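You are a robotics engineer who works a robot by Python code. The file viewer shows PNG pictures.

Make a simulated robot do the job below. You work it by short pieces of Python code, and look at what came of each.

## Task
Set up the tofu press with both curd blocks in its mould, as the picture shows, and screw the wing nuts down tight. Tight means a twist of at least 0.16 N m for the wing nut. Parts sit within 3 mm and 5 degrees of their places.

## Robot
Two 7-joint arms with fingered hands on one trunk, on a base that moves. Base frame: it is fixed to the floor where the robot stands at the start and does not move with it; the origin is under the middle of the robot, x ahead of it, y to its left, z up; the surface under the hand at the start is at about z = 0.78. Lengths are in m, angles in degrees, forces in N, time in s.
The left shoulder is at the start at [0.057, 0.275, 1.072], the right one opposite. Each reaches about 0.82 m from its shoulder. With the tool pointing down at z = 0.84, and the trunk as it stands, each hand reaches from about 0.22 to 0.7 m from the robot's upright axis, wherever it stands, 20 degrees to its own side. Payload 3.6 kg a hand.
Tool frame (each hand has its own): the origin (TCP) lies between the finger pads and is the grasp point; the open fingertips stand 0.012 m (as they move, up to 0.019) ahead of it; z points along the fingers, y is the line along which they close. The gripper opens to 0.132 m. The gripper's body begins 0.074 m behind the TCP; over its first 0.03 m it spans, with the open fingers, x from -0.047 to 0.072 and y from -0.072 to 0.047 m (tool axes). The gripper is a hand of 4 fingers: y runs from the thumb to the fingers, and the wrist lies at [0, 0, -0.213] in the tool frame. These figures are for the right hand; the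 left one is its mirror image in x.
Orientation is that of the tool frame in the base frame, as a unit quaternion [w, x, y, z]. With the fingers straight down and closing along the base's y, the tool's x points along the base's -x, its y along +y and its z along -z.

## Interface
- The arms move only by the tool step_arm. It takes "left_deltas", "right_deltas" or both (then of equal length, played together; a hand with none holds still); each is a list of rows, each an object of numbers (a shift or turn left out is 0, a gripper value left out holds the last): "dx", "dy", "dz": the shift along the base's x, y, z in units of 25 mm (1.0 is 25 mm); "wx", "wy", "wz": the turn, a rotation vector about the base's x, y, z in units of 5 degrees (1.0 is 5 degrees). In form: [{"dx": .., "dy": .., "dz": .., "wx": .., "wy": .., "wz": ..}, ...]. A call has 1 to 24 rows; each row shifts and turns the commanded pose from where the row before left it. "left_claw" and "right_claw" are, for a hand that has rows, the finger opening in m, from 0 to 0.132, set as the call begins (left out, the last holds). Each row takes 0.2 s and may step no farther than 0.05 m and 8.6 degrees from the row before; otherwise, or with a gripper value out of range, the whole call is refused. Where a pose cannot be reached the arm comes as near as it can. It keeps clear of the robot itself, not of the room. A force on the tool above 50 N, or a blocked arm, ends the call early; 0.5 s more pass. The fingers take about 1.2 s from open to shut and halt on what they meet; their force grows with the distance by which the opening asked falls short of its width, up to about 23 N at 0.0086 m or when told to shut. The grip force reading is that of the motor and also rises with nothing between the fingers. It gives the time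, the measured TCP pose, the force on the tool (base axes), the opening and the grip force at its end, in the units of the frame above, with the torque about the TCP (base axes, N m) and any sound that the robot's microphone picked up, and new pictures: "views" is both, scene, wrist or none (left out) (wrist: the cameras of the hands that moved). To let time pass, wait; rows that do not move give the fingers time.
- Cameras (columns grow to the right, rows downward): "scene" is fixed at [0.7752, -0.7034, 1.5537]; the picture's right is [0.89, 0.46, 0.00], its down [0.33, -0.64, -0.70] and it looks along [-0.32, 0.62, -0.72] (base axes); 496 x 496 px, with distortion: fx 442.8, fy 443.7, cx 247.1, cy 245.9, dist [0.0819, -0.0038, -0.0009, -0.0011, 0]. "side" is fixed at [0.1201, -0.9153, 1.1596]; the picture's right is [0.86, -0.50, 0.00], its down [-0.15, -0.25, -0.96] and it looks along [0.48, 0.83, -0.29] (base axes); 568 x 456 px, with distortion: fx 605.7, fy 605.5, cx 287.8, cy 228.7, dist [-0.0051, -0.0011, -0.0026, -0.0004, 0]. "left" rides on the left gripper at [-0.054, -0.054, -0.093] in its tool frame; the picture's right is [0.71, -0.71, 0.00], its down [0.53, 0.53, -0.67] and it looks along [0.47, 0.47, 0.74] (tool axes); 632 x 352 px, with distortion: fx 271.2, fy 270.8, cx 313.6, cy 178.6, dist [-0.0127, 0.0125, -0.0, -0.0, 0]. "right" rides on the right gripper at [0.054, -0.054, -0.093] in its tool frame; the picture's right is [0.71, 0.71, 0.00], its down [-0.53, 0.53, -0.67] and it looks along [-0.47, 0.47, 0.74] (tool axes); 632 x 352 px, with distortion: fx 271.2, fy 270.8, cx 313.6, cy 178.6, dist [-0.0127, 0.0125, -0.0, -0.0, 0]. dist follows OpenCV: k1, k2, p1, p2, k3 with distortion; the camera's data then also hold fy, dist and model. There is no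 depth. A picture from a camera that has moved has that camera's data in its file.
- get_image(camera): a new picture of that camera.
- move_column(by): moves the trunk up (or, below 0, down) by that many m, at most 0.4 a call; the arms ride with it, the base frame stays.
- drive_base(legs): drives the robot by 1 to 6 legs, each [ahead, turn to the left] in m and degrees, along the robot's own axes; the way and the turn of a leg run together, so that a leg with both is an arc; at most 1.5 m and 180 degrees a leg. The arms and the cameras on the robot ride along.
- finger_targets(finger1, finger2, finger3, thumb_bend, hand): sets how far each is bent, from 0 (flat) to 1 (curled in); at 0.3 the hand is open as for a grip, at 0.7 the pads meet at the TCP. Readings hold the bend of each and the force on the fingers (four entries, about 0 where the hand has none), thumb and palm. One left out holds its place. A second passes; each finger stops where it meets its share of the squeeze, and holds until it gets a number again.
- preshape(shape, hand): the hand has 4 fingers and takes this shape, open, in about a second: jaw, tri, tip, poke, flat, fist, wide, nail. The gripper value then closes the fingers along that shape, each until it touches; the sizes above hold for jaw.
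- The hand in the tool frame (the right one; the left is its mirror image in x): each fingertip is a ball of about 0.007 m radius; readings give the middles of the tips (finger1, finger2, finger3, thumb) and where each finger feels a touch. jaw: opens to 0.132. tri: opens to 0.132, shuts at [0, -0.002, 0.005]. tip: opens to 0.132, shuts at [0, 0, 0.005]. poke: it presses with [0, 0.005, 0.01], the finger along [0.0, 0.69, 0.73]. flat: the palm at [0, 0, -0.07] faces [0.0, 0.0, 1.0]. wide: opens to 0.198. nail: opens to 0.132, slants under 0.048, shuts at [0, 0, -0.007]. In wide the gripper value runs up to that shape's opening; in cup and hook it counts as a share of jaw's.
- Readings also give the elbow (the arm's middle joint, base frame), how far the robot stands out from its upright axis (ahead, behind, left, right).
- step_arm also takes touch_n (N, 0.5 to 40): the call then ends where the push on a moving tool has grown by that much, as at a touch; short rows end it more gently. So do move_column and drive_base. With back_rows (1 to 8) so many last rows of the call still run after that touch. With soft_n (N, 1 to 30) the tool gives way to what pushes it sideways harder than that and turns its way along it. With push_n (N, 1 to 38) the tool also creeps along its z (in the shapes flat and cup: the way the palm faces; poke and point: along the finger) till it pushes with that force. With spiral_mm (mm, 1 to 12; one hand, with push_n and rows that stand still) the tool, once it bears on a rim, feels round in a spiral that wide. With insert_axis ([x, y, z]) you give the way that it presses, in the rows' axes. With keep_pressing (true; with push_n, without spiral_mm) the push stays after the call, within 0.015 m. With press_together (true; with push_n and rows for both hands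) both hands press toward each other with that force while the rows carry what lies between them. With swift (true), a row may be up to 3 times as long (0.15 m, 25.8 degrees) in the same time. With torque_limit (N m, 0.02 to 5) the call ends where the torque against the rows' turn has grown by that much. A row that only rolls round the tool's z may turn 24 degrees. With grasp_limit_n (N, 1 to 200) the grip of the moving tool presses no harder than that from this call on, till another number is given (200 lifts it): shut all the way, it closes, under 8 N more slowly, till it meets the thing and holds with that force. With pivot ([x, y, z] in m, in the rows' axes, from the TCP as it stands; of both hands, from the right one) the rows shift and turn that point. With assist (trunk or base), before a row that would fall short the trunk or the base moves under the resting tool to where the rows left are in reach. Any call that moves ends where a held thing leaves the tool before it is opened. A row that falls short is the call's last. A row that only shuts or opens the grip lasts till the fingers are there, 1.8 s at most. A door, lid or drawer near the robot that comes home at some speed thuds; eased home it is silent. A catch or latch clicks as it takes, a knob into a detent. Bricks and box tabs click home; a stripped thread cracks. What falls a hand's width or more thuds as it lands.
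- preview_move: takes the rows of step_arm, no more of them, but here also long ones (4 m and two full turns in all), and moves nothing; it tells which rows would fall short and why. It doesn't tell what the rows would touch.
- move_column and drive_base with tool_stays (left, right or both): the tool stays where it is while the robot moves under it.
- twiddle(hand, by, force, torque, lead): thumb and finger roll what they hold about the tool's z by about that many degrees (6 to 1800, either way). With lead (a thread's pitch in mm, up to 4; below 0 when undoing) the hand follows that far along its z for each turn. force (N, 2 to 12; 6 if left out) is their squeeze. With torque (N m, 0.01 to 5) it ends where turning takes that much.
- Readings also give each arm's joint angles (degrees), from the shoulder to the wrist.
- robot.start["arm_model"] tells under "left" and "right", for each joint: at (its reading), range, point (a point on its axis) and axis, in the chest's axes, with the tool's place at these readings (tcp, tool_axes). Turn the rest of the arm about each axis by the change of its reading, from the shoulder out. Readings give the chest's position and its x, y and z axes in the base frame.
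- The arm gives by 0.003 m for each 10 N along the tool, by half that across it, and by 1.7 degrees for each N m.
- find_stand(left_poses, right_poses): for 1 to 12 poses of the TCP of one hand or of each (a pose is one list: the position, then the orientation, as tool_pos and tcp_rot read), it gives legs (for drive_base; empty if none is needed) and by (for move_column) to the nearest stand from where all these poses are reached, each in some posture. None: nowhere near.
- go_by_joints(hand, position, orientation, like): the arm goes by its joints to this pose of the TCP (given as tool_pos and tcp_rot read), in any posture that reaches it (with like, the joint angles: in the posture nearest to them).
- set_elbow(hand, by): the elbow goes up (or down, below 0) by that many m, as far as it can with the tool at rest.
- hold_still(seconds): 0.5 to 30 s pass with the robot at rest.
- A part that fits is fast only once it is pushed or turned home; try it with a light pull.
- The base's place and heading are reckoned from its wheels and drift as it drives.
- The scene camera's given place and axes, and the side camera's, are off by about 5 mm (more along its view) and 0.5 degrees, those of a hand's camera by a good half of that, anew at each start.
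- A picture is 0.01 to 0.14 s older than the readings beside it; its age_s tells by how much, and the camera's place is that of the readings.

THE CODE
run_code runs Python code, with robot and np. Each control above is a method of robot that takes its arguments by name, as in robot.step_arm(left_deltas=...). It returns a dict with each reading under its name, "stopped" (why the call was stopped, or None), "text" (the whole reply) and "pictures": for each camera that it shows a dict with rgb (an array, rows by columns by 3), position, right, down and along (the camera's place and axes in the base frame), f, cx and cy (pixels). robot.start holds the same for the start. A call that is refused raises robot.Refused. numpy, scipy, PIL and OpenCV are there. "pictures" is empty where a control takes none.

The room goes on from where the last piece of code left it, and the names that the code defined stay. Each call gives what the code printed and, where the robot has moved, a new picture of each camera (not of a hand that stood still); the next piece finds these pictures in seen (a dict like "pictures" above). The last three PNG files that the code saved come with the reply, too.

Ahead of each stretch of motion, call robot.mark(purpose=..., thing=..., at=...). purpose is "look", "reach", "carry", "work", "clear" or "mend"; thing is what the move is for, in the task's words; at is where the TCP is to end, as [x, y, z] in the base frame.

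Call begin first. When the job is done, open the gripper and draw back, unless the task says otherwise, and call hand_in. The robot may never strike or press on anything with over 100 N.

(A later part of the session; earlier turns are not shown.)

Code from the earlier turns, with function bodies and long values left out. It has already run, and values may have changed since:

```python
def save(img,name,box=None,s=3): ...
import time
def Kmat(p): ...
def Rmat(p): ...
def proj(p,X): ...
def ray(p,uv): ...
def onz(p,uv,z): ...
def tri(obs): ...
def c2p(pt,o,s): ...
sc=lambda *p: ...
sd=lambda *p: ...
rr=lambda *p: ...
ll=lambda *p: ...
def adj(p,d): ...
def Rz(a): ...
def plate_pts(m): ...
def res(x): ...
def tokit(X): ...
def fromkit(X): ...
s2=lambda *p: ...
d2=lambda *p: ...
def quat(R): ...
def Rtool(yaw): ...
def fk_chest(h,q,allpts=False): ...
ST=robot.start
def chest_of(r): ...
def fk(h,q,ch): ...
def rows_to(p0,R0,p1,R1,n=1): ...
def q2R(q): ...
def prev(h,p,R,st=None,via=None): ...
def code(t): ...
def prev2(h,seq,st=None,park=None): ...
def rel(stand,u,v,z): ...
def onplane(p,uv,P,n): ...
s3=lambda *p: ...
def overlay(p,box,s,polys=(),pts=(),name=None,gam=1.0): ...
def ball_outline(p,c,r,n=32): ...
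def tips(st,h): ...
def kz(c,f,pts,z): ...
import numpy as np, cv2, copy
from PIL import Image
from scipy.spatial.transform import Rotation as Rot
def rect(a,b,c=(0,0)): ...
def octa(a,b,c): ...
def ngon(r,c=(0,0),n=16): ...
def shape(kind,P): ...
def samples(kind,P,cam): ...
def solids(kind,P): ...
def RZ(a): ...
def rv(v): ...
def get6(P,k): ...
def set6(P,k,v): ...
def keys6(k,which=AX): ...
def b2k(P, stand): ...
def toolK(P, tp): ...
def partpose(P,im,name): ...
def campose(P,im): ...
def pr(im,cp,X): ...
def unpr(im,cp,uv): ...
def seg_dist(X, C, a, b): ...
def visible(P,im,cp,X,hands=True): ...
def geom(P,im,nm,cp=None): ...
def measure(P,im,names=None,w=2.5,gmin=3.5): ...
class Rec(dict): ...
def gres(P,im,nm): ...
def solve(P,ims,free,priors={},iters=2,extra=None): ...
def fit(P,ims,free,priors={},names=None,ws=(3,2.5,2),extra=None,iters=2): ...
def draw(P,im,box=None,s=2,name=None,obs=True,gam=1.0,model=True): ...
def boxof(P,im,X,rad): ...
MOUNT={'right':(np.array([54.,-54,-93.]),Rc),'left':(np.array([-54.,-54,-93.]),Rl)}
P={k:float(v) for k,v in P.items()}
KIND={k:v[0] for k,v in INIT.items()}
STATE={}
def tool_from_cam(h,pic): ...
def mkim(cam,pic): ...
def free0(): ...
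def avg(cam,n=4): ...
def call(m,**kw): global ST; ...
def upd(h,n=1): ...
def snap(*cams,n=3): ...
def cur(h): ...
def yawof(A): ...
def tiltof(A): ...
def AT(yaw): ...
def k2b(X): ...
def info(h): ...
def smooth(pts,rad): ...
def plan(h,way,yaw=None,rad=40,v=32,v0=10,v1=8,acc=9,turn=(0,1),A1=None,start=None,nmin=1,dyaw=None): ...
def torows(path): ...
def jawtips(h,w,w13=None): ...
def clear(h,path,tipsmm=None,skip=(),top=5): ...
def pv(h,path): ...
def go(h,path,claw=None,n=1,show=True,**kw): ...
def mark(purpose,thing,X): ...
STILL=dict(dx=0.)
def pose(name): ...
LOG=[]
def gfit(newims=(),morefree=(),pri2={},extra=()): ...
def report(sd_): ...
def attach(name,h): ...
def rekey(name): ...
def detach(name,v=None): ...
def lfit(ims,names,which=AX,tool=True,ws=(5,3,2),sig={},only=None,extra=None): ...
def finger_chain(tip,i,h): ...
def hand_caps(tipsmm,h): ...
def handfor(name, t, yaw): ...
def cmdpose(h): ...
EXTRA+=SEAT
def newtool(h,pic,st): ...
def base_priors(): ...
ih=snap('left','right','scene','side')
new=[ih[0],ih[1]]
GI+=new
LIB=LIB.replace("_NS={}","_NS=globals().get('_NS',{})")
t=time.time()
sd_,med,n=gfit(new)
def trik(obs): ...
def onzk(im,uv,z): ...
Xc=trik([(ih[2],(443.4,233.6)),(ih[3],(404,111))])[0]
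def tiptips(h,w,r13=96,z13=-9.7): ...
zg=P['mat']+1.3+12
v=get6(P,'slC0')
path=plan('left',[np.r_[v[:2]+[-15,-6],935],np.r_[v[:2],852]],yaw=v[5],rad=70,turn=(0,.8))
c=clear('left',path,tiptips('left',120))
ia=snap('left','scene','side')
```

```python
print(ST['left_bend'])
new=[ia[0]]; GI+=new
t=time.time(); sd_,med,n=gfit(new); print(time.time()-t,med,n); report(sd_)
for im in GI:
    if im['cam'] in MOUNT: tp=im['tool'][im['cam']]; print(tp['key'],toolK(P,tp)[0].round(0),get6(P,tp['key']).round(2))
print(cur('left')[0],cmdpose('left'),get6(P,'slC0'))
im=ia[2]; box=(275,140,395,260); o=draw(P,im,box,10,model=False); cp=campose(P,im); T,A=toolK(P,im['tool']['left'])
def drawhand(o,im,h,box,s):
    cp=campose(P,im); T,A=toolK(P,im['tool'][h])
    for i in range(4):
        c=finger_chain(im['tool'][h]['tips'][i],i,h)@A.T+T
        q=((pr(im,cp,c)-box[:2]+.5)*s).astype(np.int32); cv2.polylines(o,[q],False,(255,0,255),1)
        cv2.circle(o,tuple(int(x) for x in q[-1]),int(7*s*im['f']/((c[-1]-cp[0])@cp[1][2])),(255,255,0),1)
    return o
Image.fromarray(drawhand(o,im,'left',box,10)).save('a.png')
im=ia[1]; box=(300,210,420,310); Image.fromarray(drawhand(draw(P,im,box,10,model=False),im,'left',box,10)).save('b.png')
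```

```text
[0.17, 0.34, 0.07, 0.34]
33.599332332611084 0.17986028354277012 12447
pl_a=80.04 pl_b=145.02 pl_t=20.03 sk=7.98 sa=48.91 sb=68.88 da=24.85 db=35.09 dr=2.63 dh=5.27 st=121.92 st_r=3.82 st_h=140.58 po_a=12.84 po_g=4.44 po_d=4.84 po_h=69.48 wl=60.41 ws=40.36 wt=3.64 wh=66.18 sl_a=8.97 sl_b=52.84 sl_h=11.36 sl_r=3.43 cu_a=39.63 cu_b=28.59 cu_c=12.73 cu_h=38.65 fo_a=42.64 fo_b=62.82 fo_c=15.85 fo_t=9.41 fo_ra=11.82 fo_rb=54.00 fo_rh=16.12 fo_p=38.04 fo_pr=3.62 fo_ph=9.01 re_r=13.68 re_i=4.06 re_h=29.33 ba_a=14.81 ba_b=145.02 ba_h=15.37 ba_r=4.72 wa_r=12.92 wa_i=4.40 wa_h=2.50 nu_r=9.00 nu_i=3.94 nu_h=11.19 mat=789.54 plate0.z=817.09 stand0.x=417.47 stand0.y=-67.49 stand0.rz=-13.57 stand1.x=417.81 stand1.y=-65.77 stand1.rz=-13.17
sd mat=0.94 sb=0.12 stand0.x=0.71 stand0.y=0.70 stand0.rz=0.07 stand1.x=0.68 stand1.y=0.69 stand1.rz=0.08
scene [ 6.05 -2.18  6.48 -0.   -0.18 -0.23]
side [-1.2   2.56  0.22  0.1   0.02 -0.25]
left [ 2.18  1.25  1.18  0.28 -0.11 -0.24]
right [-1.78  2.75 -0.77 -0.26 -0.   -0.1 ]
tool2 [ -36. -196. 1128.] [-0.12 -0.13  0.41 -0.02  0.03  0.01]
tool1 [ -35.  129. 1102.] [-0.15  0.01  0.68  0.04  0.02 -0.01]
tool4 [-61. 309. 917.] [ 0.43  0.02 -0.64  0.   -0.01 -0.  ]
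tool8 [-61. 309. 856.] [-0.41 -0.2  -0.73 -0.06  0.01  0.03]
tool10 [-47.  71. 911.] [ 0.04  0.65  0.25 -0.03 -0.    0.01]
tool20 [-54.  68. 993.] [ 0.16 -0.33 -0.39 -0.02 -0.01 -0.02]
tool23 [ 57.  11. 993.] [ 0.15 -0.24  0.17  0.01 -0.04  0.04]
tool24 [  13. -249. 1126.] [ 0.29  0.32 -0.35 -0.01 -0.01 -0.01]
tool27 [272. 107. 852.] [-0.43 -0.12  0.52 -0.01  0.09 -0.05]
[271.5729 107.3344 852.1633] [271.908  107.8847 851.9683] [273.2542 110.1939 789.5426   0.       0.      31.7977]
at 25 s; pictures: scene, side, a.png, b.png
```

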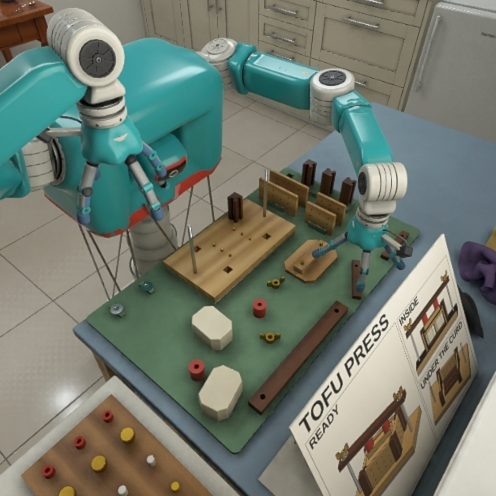

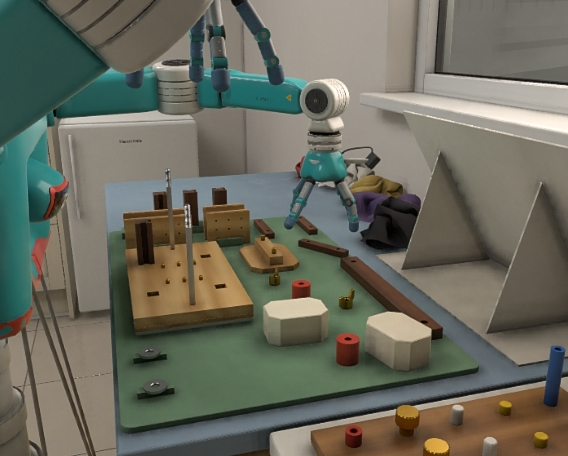

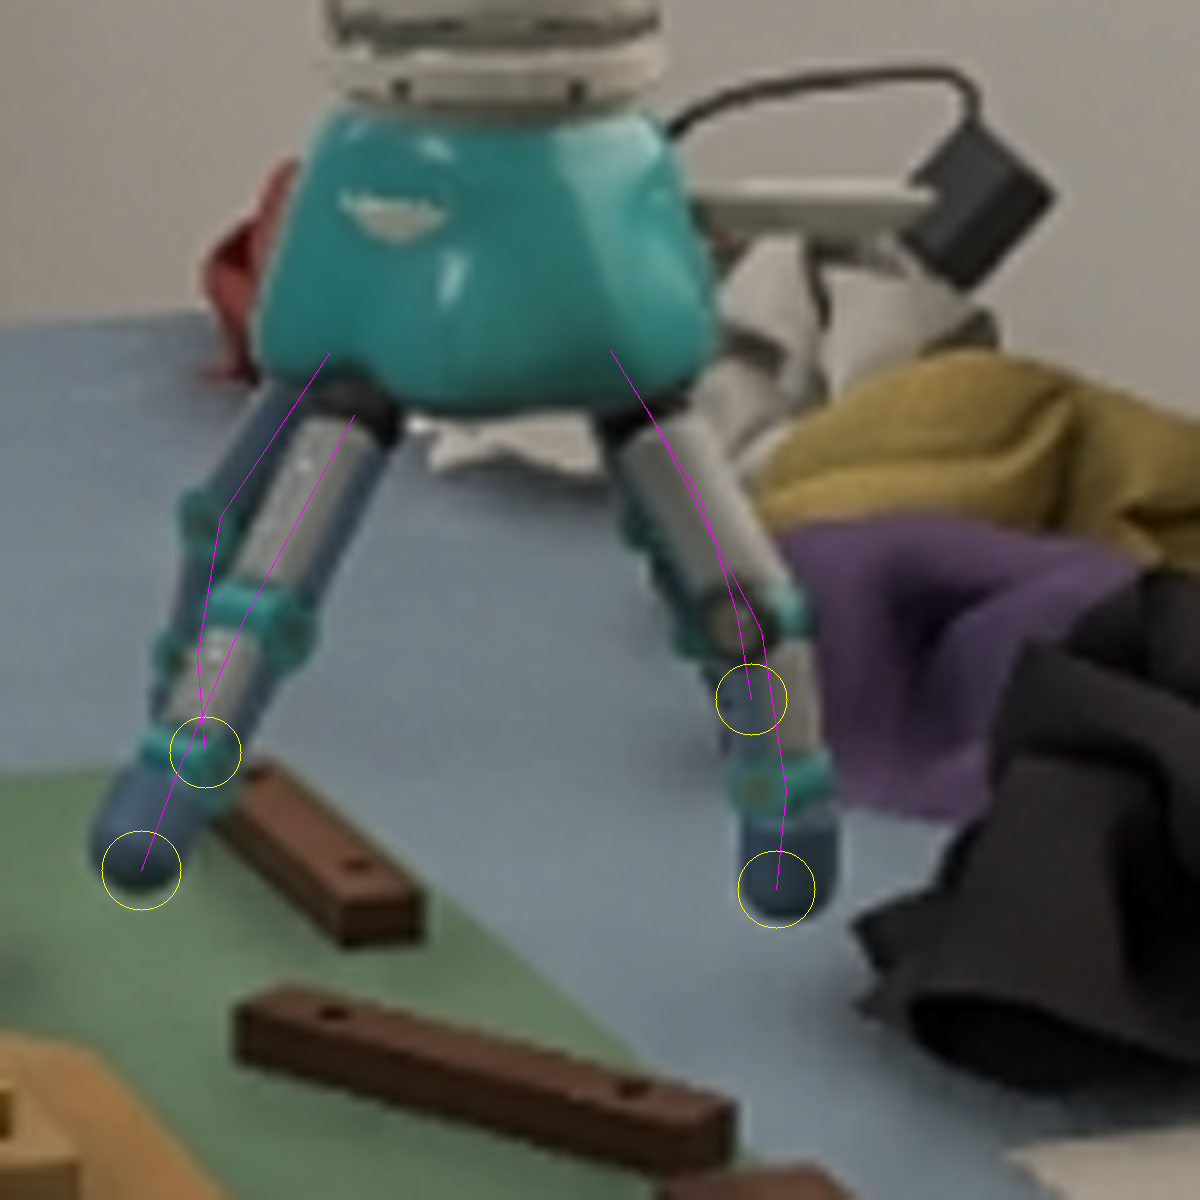

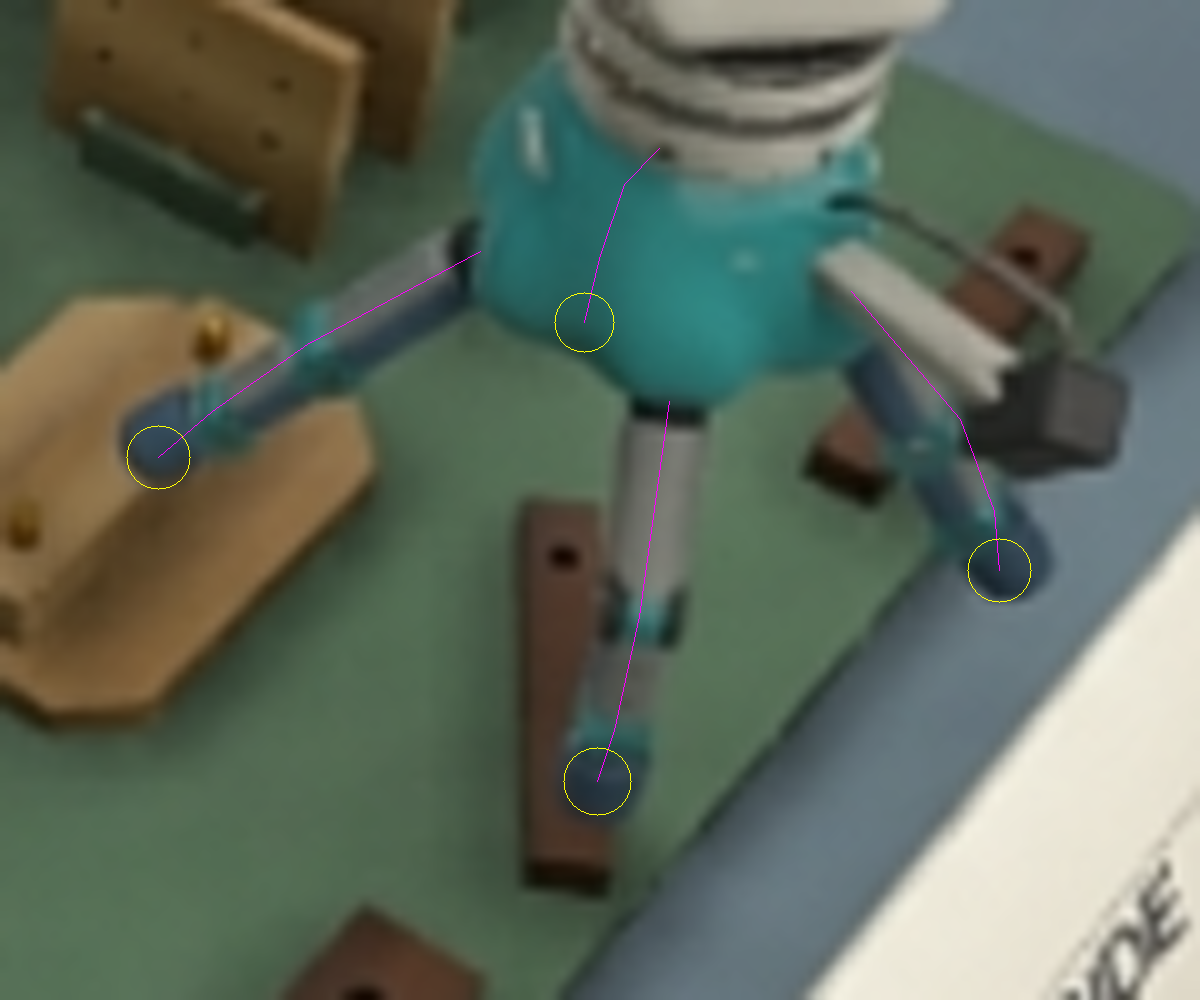

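```python
v=get6(P,'slC0'); T0,A0=cur('left')
path=plan('left',[np.r_[v[:2],P['mat']+12+7]],yaw=v[5],v=18,v1=5)
go('left',path)
rows=[dict(dz=-2/25)]*6+[dict(dz=1.5/25)]
r=go('left',rows,touch_n=2.0,back_rows=1)
print(cmdpose('left'))
ib=snap('left','side'); lfit(ib,['slC'],which=())
draw(P,ib[0],None,2,'a.png')
im=ib[1]; box=(275,180,395,280); Image.fromarray(drawhand(draw(P,im,box,10,model=False),im,'left',box,10)).save('b.png')
```

```text
left t=26.7 stop: None | K [273.  109.6 808.3] yaw 32.09 tilt [-0.01 -0.07] read-cam [ 0.4  0.1 -0.2] | F [-1.5 -0.2  0.4] M [ 0.06 -0.01  0.  ] w 0.0947 grip 0.1 [0.0, 0.0, 0.0, 0.0, 0.1, 0.1]
   tips [[-86.9, -0.3, -1.3], [0.0, 66.0, 5.1], [93.4, -1.0, -6.2], [-0.2, -66.9, 5.3]] q [91.4, 25.3, -81.4, 51.7, -85.1, 82.5, -13.9]
    {"left joints allow a turn about the tool's z of": [150.0, -190.0]}
left t=28.5 stop: stopped in row 7 (left hand): the force on the tool changed by as much as was asked; the commanded pose now lies on the row's line, as far along as the tool got | K [275.2 110.1 799. ] yaw 32.01 tilt [-0.04 -0.04] read-cam [ 0.3 -0.7  0.7] | F [ 0.8 -0.2  2.3] M [0.05 0.06 0.02] w 0.0947 grip 0.3 [0.0, 0.8, 0.1, 0.0, 0.0, 0.1]
   tips [[-86.9, -0.3, -1.3], [-0.1, 67.9, 5.8], [93.4, -1.0, -6.2], [-0.2, -66.9, 5.3]] q [90.8, 24.6, -81.6, 50.9, -85.4, 81.8, -14.3]
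    {'left_touch': [None, [0.0008, 0.0685, 0.0115], None, None], "left joints allow a turn about the tool's z of": [150.0, -190.0], 'stopped in row 7 (left hand)': "the force on the tool changed by as much as was asked; the commanded pose now lies on the row's line, as far along as the tool got"}
[273.6278 110.6043 799.4002]
slC par [273.25 110.19 789.54   0.     0.    31.8 ] sd [0 0 0 0 0 0] | K [273.25 110.19 789.54] tilt [-0.  0.] yaw 31.80 nobs [397, 65]
 tool corr [array([-1.51, -0.3 ,  0.4 ,  0.02,  0.04, -0.02])] med 0.09 661
at 28 s; pictures: scene, left, side, a.png, b.png
```

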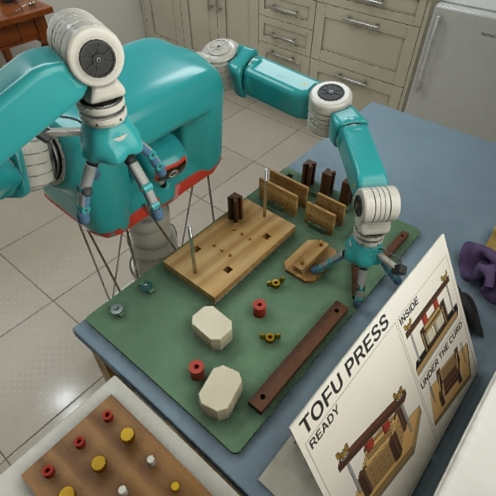

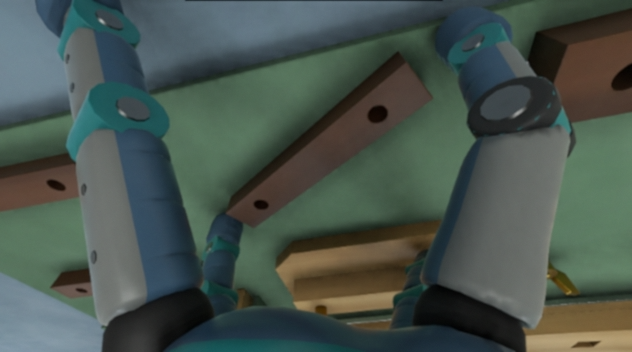

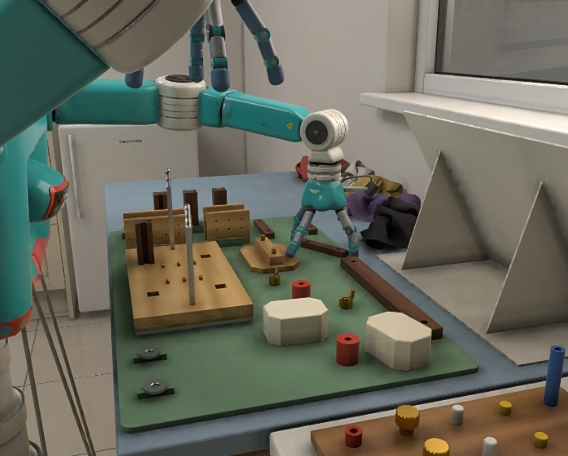

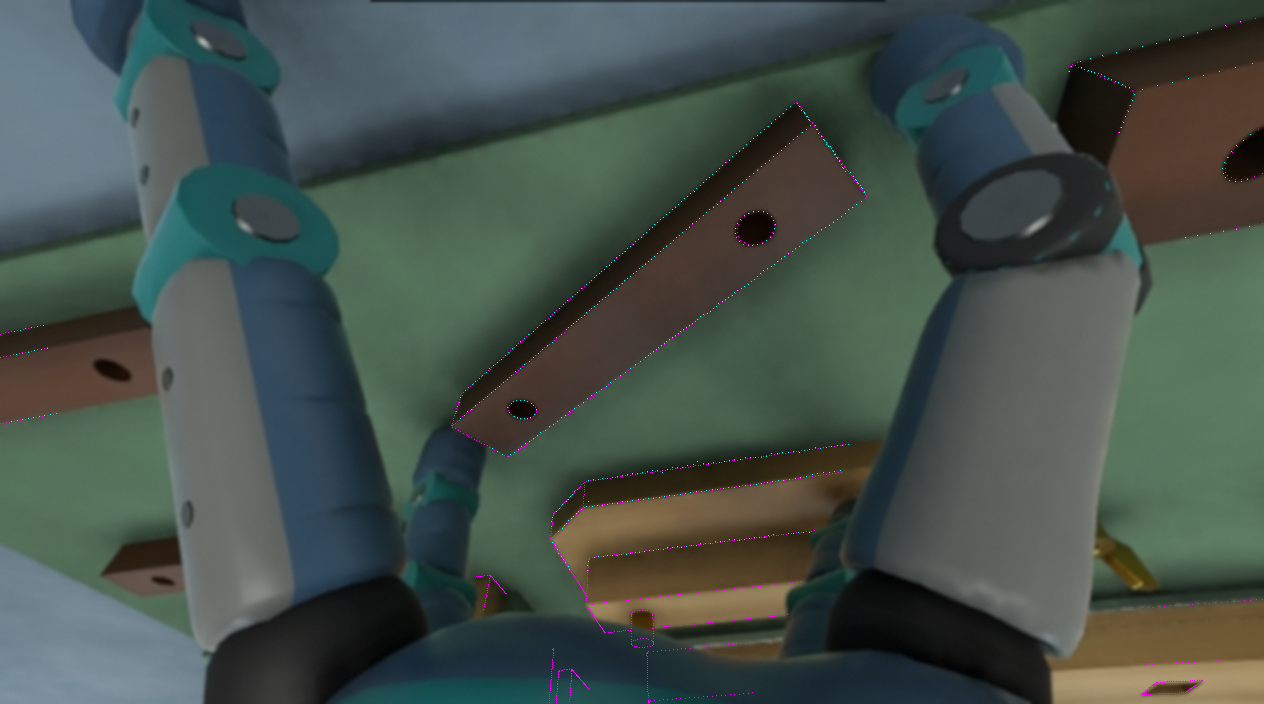

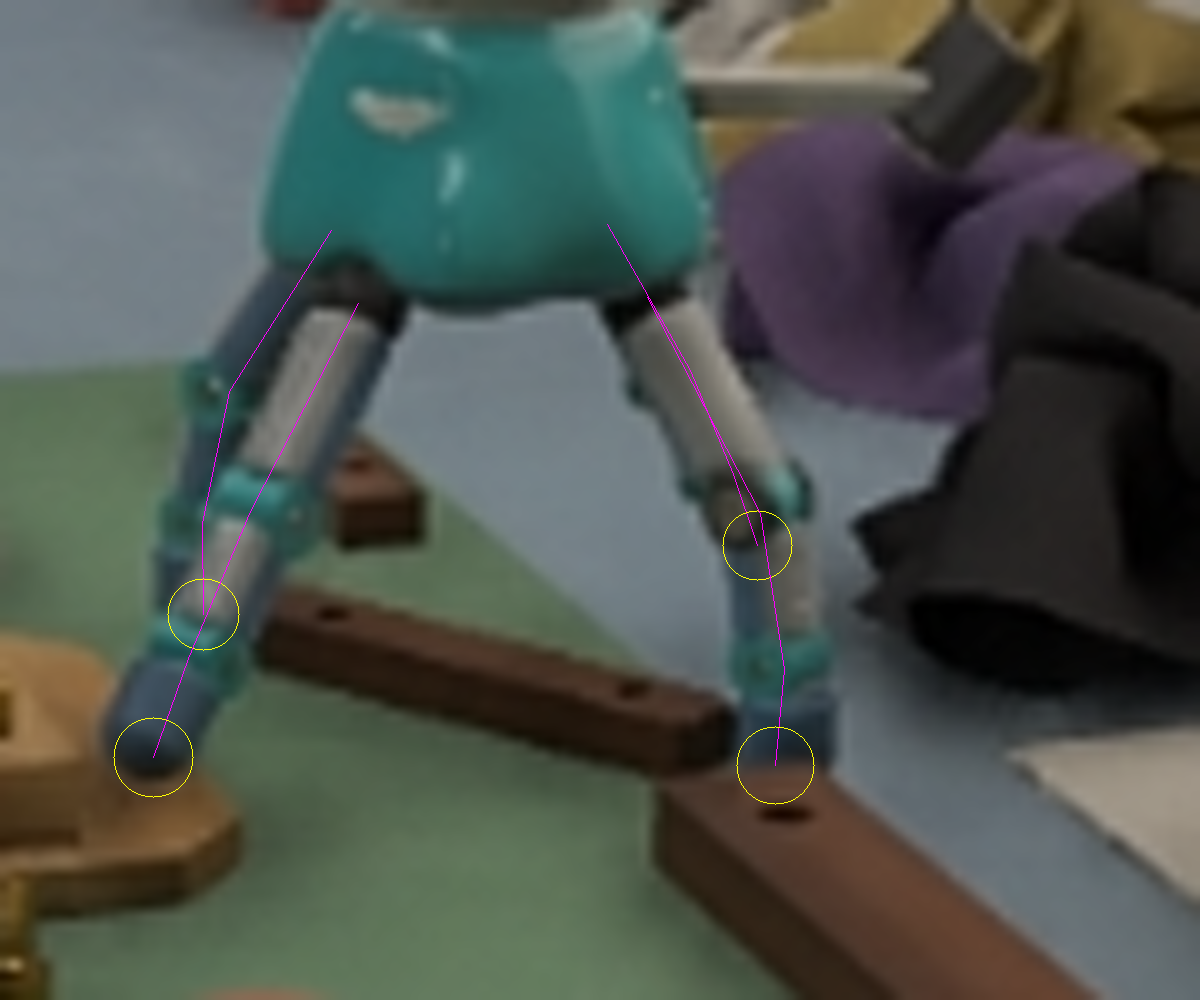

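```python
v=get6(P,'slC0'); T0,A0=cur('left')
go('left',plan('left',[np.r_[v[:2],T0[2]+2.2]],A1=A0),show=False)
go('left',[STILL],claw=0,grasp_limit_n=12)
attach('slC','left'); ib=snap('left','side'); lfit(ib,['slC'])
draw(P,ib[0],None,2,'a.png');
```

```text
left t=30.8 stop: None | K [273.9 110.5 801.6] yaw 32.05 tilt [-0.09 -0.09] read-cam [0.5 0.4 0.5] | F [ 0.3 -0.7  0.3] M [-0.    0.06 -0.01] w 0.1012 grip 12.3 [0.0, 11.5, 0.5, 0.0, 11.5, 0.0]
   tips [[-89.3, 0.9, -4.2], [0.4, 55.7, 6.4], [87.0, 0.3, -1.8], [0.1, -56.7, 5.7]] q [90.9, 25.2, -81.5, 51.6, -85.3, 82.0, -14.0]
    {'left_mean force': [-0.02, 0.04, 0.01], 'left_touch': [None, [0.0006, 0.0517, 0.0055], [0.0873, 0.0001, 0.0038], [-0.0002, -0.0539, 0.0044]], 'right_mean force': [0.16, 0.15, 0.11], "left joints allow a turn about the tool's z of": [150.0, -190.0]}
slC par [ -0.24  -1.12 -12.21   0.11  -0.    -0.11] sd [0.11 0.08 0.13 0.21 0.51 0.12] | K [273.35 109.69 789.71] tilt [-0.01 -0.03] yaw 31.93 nobs [351, 63]
 tool corr [array([-0.99,  0.34,  0.34, -0.  ,  0.01, -0.01])] med 0.08 682
at 31 s; pictures: scene, left, side, a.png
```

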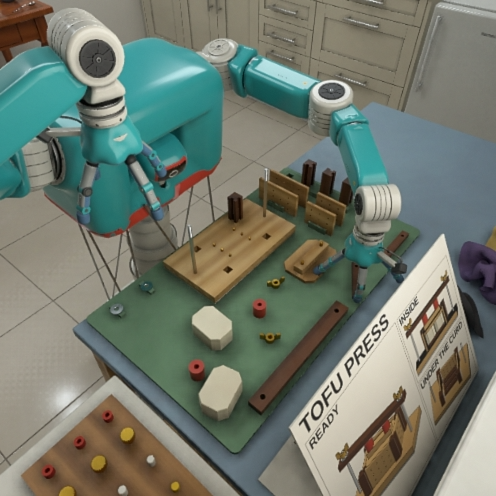

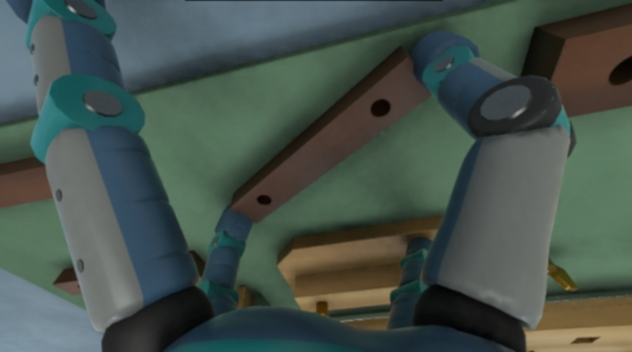

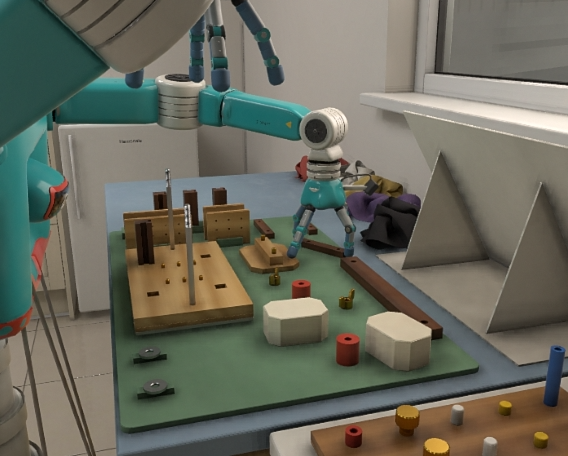

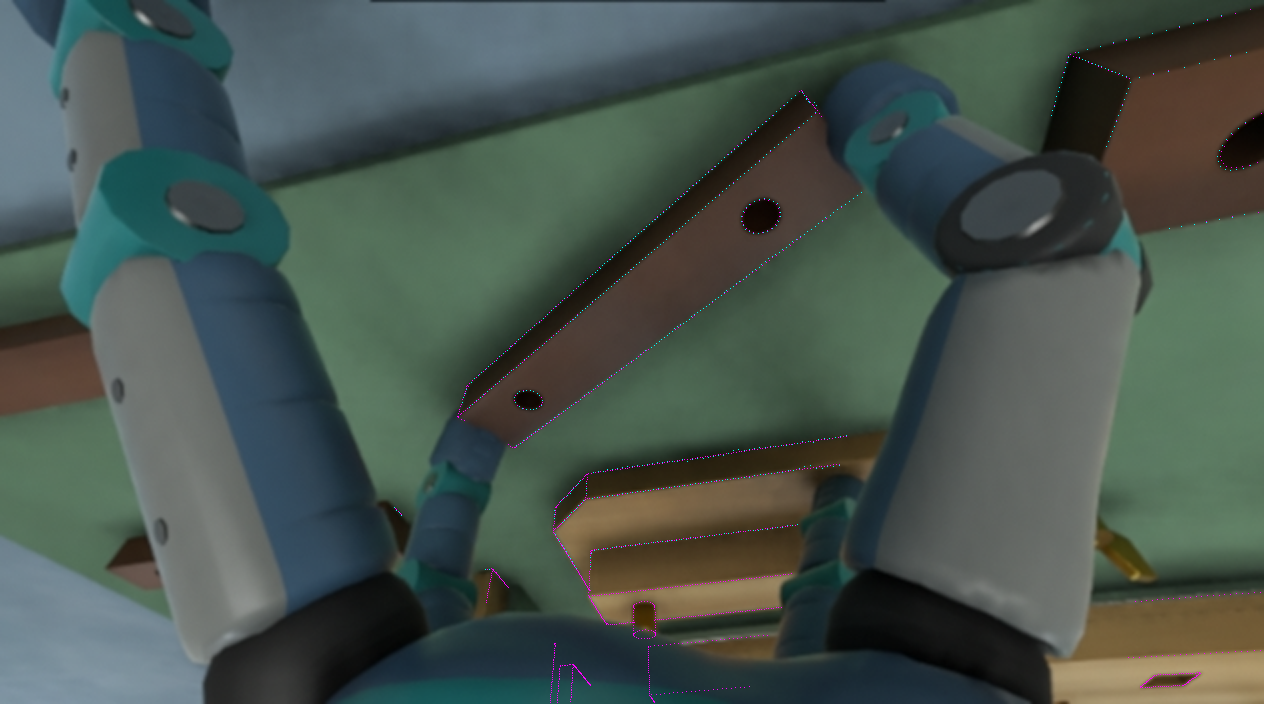

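```python
ZP=P['plate0.z']; T0,A0=cur('left')
T1,A1=handfor('slC',[P['da'],0,ZP+5.5+10],0)
path=plan('left',[T0+[0,0,75],T1+[25,8,35],T1],A1=A1,rad=[45,35],v0=6,acc=6,turn=(.15,.85))
c=clear('left',path[1:]); pv('left',path); assert c>2
mark('carry','slat',handfor('slC',[P['da'],0,ZP],0)[0])
go('left',path)
rekey('slC'); ic=snap('left','scene','side'); lfit(ic,['slC'])
draw(P,ic[0],None,2,'a.png');
```

```text
rows 13 clearance: [(2.3, 'obst2', 'f1', 'row 0.0'), (6.6, 'foll', 'f3', 'row 0.0'), (7.7, 'mat'), (12.1, 'plate7', 'slC', 'row 13.0'), (28.2, 'post1', 'f3', 'row 9.0')]
  preview: every row is in reach
left t=34.0 stop: None | K [ 25.4   1.  845.1] yaw 0.54 tilt [-0.31  0.01] read-cam [0.6 0.5 1.2] | F [ 0.5 -0.3  0.3] M [ 0.   -0.02 -0.03] w 0.106 grip 11.7 [0.0, 10.5, 0.0, 0.0, 10.6, 0.0]
   tips [[-75.7, -0.3, 4.5], [0.4, 55.7, 6.4], [75.2, 0.5, 3.6], [0.0, -57.7, 5.2]] q [96.8, 27.3, -79.0, 108.3, -87.0, 83.0, 10.5]
    {'left_touch': [None, [-0.0002, 0.0522, 0.0055], None, [-0.0003, -0.054, 0.0041]], "left joints allow a turn about the tool's z of": [180.0, -160.0]}
slC par [ -0.01  -1.49 -11.6   -0.55  -0.03   0.05] sd [0.15 0.07 0.23 0.3  0.59 0.17] | K [ 25.62  -0.29 833.06] tilt [-0.84 -0.02] yaw 0.55 nobs [347, 7, 4]
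 tool corr [array([ 0.25,  0.3 , -0.46,  0.01,  0.01, -0.04])] med 0.12 755
at 34 s; pictures: scene, left, side, a.png
```

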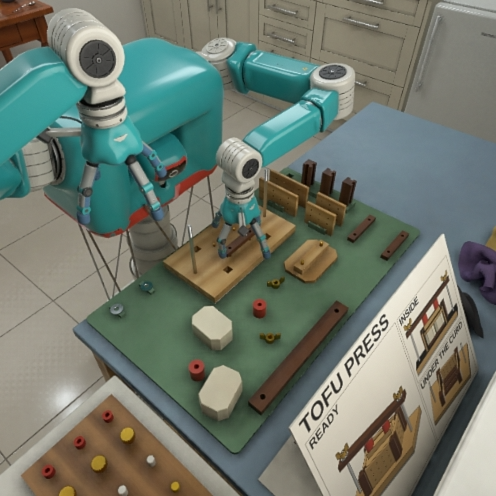

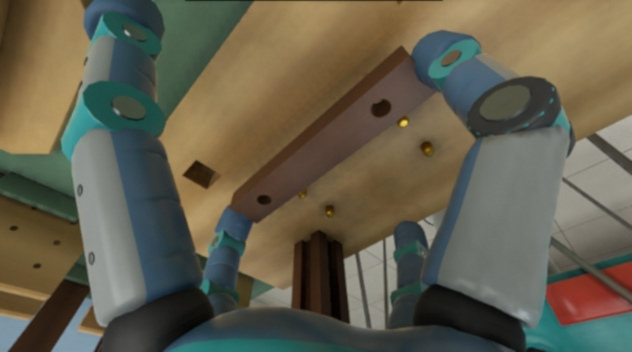

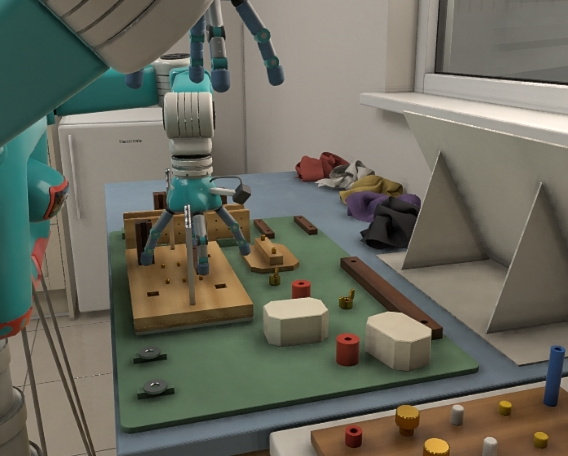

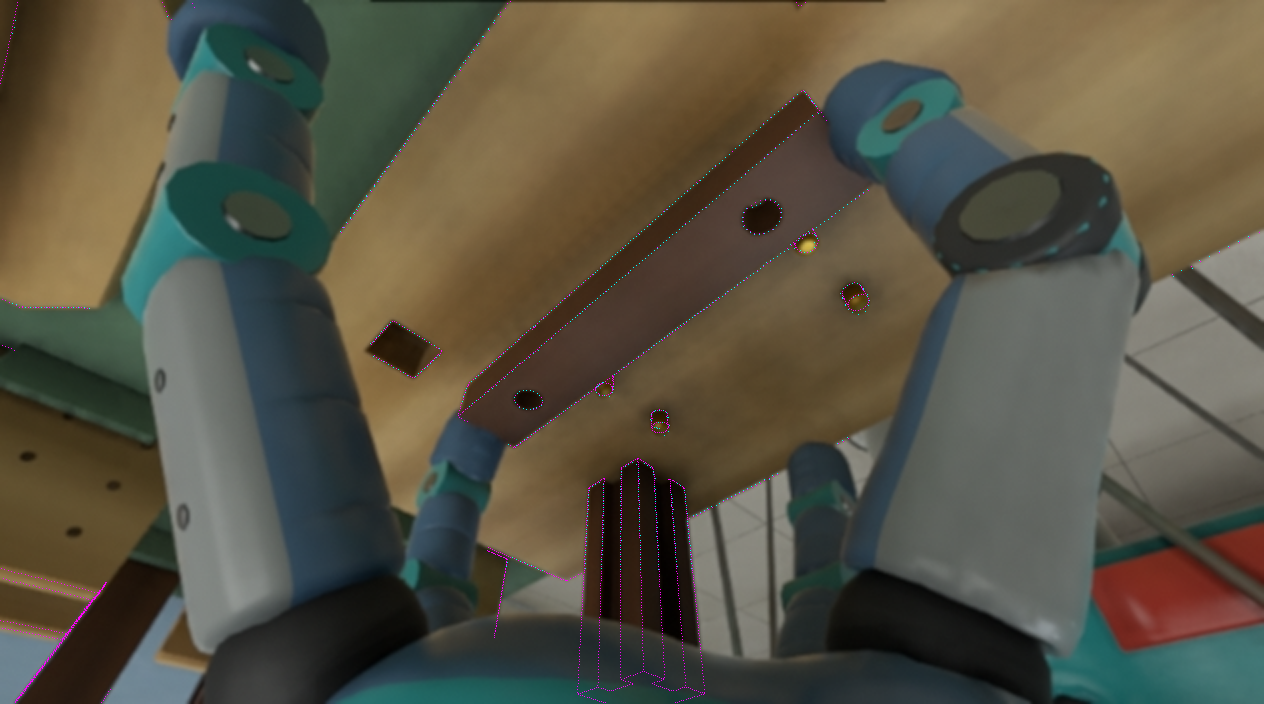

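```python
def lower(h,name,t,yaw,engage,over=2.0,touch=4,step=2.5,**kw):
    T0,A0=cur(h); T2,A2=handfor(name,np.array(t,float)+[0,0,engage+2.5],yaw); D=engage+2.5+over; n=int(np.ceil(D/step))
    m=max(1,int(np.ceil(np.linalg.norm(T2-T0)/5)))
    w=Rot.from_matrix(A2@A0.T).as_rotvec()
    path=[(T0+np.r_[(T2-T0)[:2]*min(1,k/max(m-1,1)),(T2-T0)[2]*k/m],Rot.from_rotvec(w*min(1,k/max(m-1,1))).as_matrix()@A0) for k in range(m+1)]+[(T2-[0,0,D*k/n],A2) for k in range(1,n+1)]
    return go(h,path,touch_n=touch,**kw)
r=lower('left','slC',[P['da'],0,ZP],0,5.5,over=3)
rekey('slC'); id_=snap('left','side'); lfit(id_,['slC'])
draw(P,id_[0],None,2,'a.png');
```

```text
left t=36.0 stop: stopped in row 7 (left hand): the force on the tool changed by as much as was asked; the commanded pose now lies on the row's line, as far along as the tool got | K [ 24.1   1.  829.7] yaw -0.28 tilt [ 0.52 -0.22] read-cam [0.4 0.7 1. ] | F [0.6 1.9 2.2] M [-0.07  0.03  0.  ] w 0.106 grip 12.3 [0.0, 12.0, 0.1, 0.0, 10.2, 0.0]
   tips [[-75.7, -0.3, 4.5], [0.4, 55.7, 6.4], [75.2, 0.5, 3.6], [0.0, -57.7, 5.2]] q [95.9, 26.1, -80.5, 107.7, -88.7, 82.4, 10.1]
    {'left_touch': [None, [0.0001, 0.0513, 0.0058], None, [0.0002, -0.0536, 0.0051]], "left joints allow a turn about the tool's z of": [180.0, -160.0], 'stopped in row 7 (left hand)': "the force on the tool changed by as much as was asked; the commanded pose now lies on the row's line, as far along as the tool got"}
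slC par [ -0.13  -1.25 -11.47  -0.59   0.32   0.01] sd [0.15 0.09 0.22 0.28 0.58 0.15] | K [ 24.98  -0.62 817.71] tilt [-0.09  0.16] yaw -0.30 nobs [348, 5]
 tool corr [array([ 0.99, -0.49, -0.5 , -0.02,  0.05, -0.03])] med 0.10 667
at 36 s; pictures: scene, left, side, a.png
```

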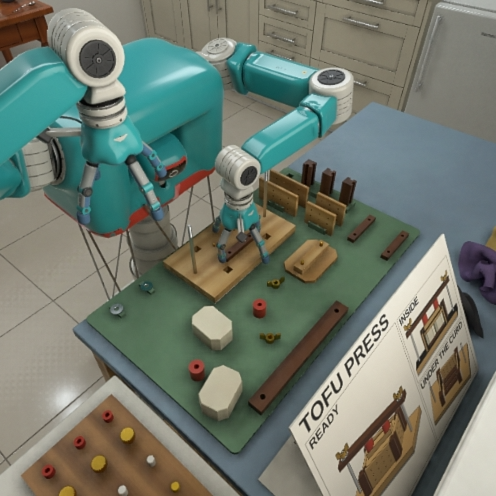

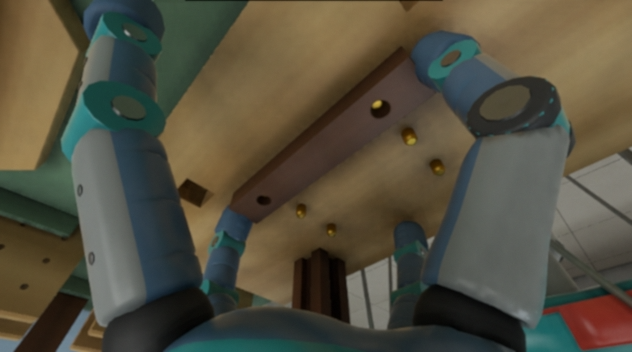

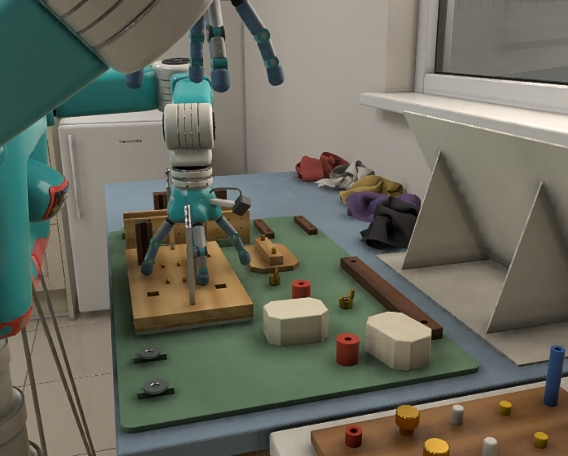

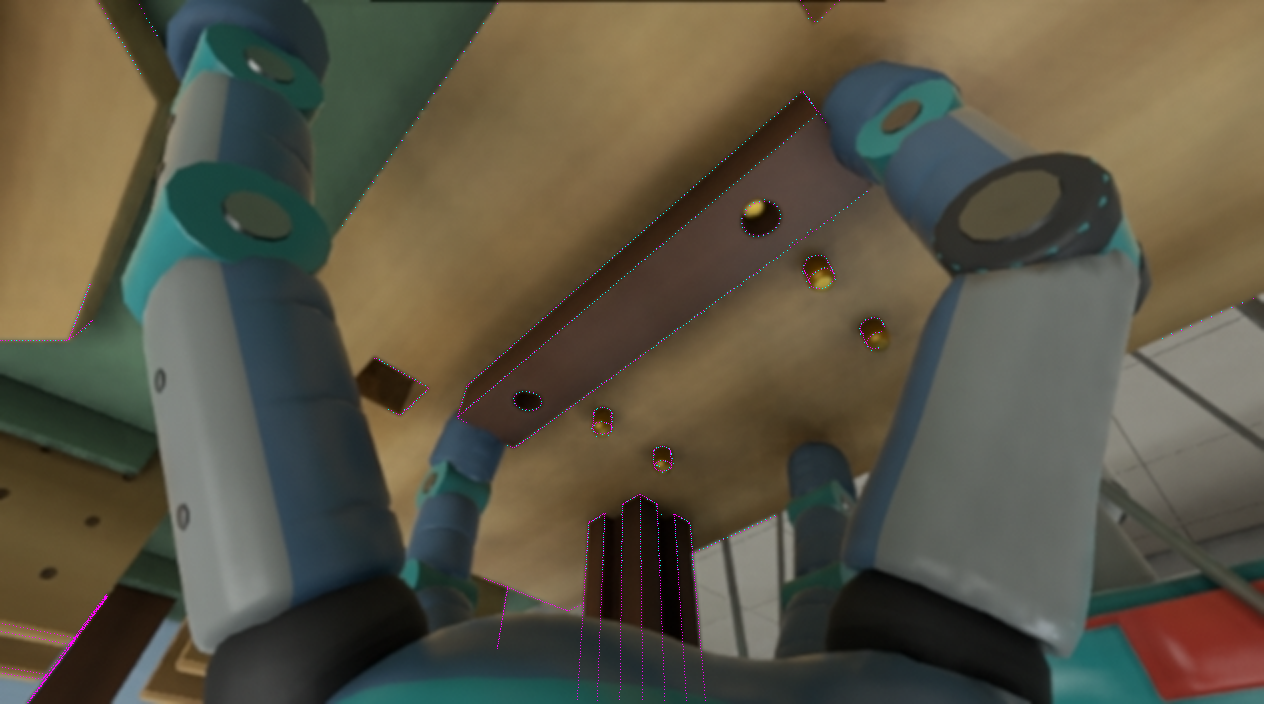

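```python
def seat(name,v,sig=(.3,.3,.05)):
    k=detach(name,v); return k
seat('slC',[P['da'],0,P['plate0.z'],0,0,0])
T0,A0=cur('left'); v=get6(P,'slA0'); print(cmdpose('left')-T0)
path=plan('left',[T0+[0,0,65],[190,90,915],[v[0]+2,v[1],905],[v[0]+2,v[1],852]],yaw=v[5],rad=[40,80,35],turn=(.1,.8))
c=clear('left',path[1:],tiptips('left',126,94.5,-8)); pv('left',path); assert c>3
mark('reach','slat',np.r_[v[:2],802])
go('left',[STILL]+torows(path),claw=126)
ia=snap('left','scene','side'); lfit(ia,['slA'],which=('x','y','rz')); lfit(ia[1:],['slC'],which=('x','y','z','rz'),tool=False)
draw(P,ia[0],None,2,'a.png');
```

```text
[-0.2532  0.8381 -0.51  ]
  rows 15 clearance: [(9.4, 'wS2', 'f3', 'row 15.0'), (11.5, 'slC', 'f4', 'row 0.0'), (13.2, 'plate', 'f4', 'row 0.0'), (26.0, 'post1', 'f3', 'row 3.5'), (29.7, 'post4', 'f3', 'row 15.0')]
  preview: every row is in reach
left t=40.7 stop: None | K [200.4 261.7 851.5] yaw 0.13 tilt [0.35 0.07] read-cam [ 0.  -0.1  0.1] | F [ 0.4 -0.7  0.5] M [-0.01 -0.02  0.02] w 0.1259 grip 0.1 [0.0, 0.0, 0.0, 0.0, 0.0, 0.0]
   tips [[-95.5, -0.6, -9.0], [0.0, 68.5, 6.0], [94.7, -0.7, -8.4], [0.2, -70.4, 4.6]] q [85.1, 58.3, -75.0, 89.6, -86.0, 86.3, -41.3]
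    {"left joints allow a turn about the tool's z of": [130.0, -210.0]}
slA par [199.06 261.68 789.53   0.     0.    -0.01] sd [0.07 0.07 0.   0.   0.   0.11] | K [199.06 261.68 789.53] tilt [-0.  0.] yaw -0.01 nobs [316, 23, 25]
 tool corr [array([ 0.57,  0.64,  0.23, -0.02, -0.03, -0.19])] med 0.13 989
slC par [ 24.74  -0.09 817.32   0.     0.    -0.44] sd [0.16 0.72 0.3  0.   0.   0.25] | K [ 24.74  -0.09 817.32] tilt [-0.  0.] yaw -0.44 nobs [16, 30]
at 41 s; pictures: scene, left, side, a.png
```

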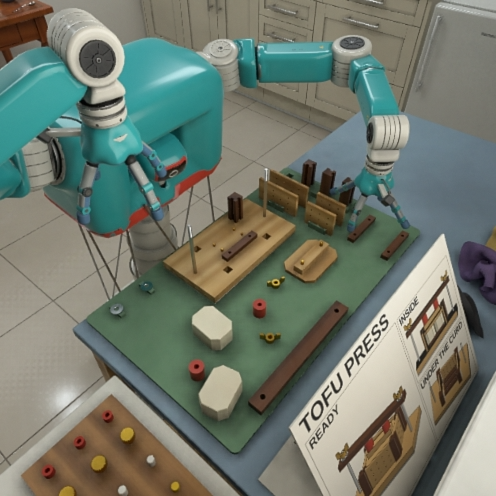

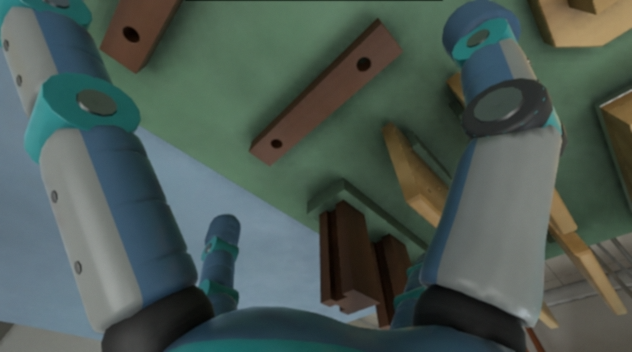

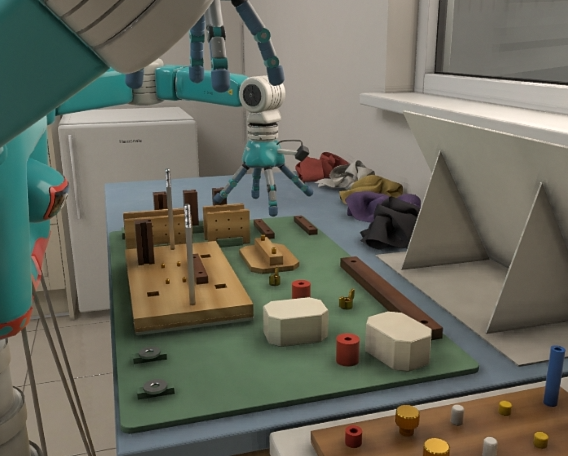

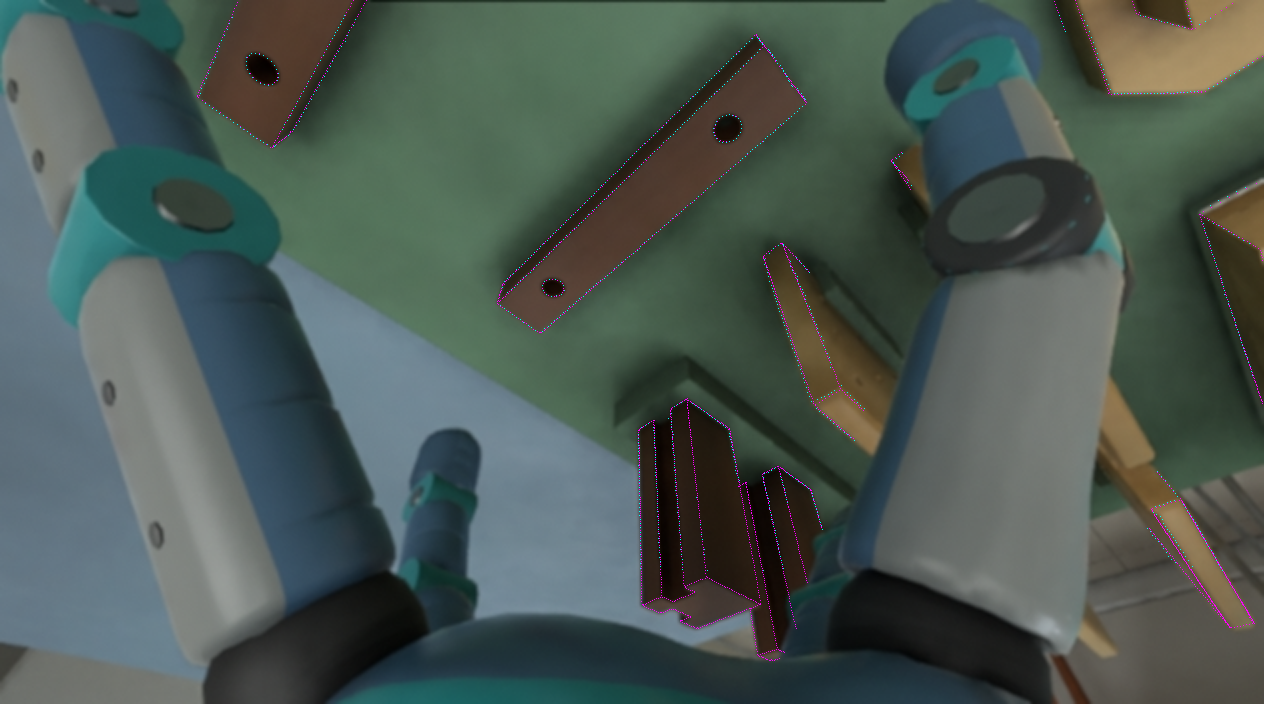

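```python
v=get6(P,'slA0'); zg=P['mat']+12.3
path=plan('left',[[v[0]+2,v[1]+.7,zg]],yaw=v[5],v=18,v1=4)
c=clear('left',path); assert c>-0.5
go('left',path)
go('left',[STILL],claw=95,grasp_limit_n=12)
attach('slA','left'); ib=snap('left'); lfit(ib,['slA'])
assert ST['left_grip_force']>8
ZP=P['plate0.z']; T0,A0=cur('left')
T1,A1=handfor('slA',[-P['da'],0,ZP+5.5+10],0)
path=plan('left',[T0+[0,0,105],[170,15,905],T1+[20,0,60],T1],A1=A1,rad=[30,80,30],v0=6,acc=6,turn=(.15,.85))
c=min(clear('left',path[2:]),clear('left',path[2:],tiptips('left',100,76,4))); pv('left',path); assert c>2
mark('carry','slat',handfor('slA',[-P['da'],0,ZP],0)[0])
go('left',path)
rekey('slA'); ic=snap('left','scene','side'); lfit(ic,['slA'])
draw(P,ic[0],None,2,'a.png');
```

```text
rows 4 clearance: [(-1.2, 'mat'), (2.4, 'slB', 'f1', 'row 4.0'), (5.1, 'racks4', 'f3', 'row 4.0'), (8.3, 'wS2', 'f3', 'row 3.2'), (8.8, 'slA', 'f2', 'row 4.0')]
Traceback (most recent call last):
  File "code37", line 4, in <module>
    c=clear('left',path); assert c>-0.5
                                 ^^^^^^
AssertionError
at 41 s; pictures: none, as the robot has not moved
```

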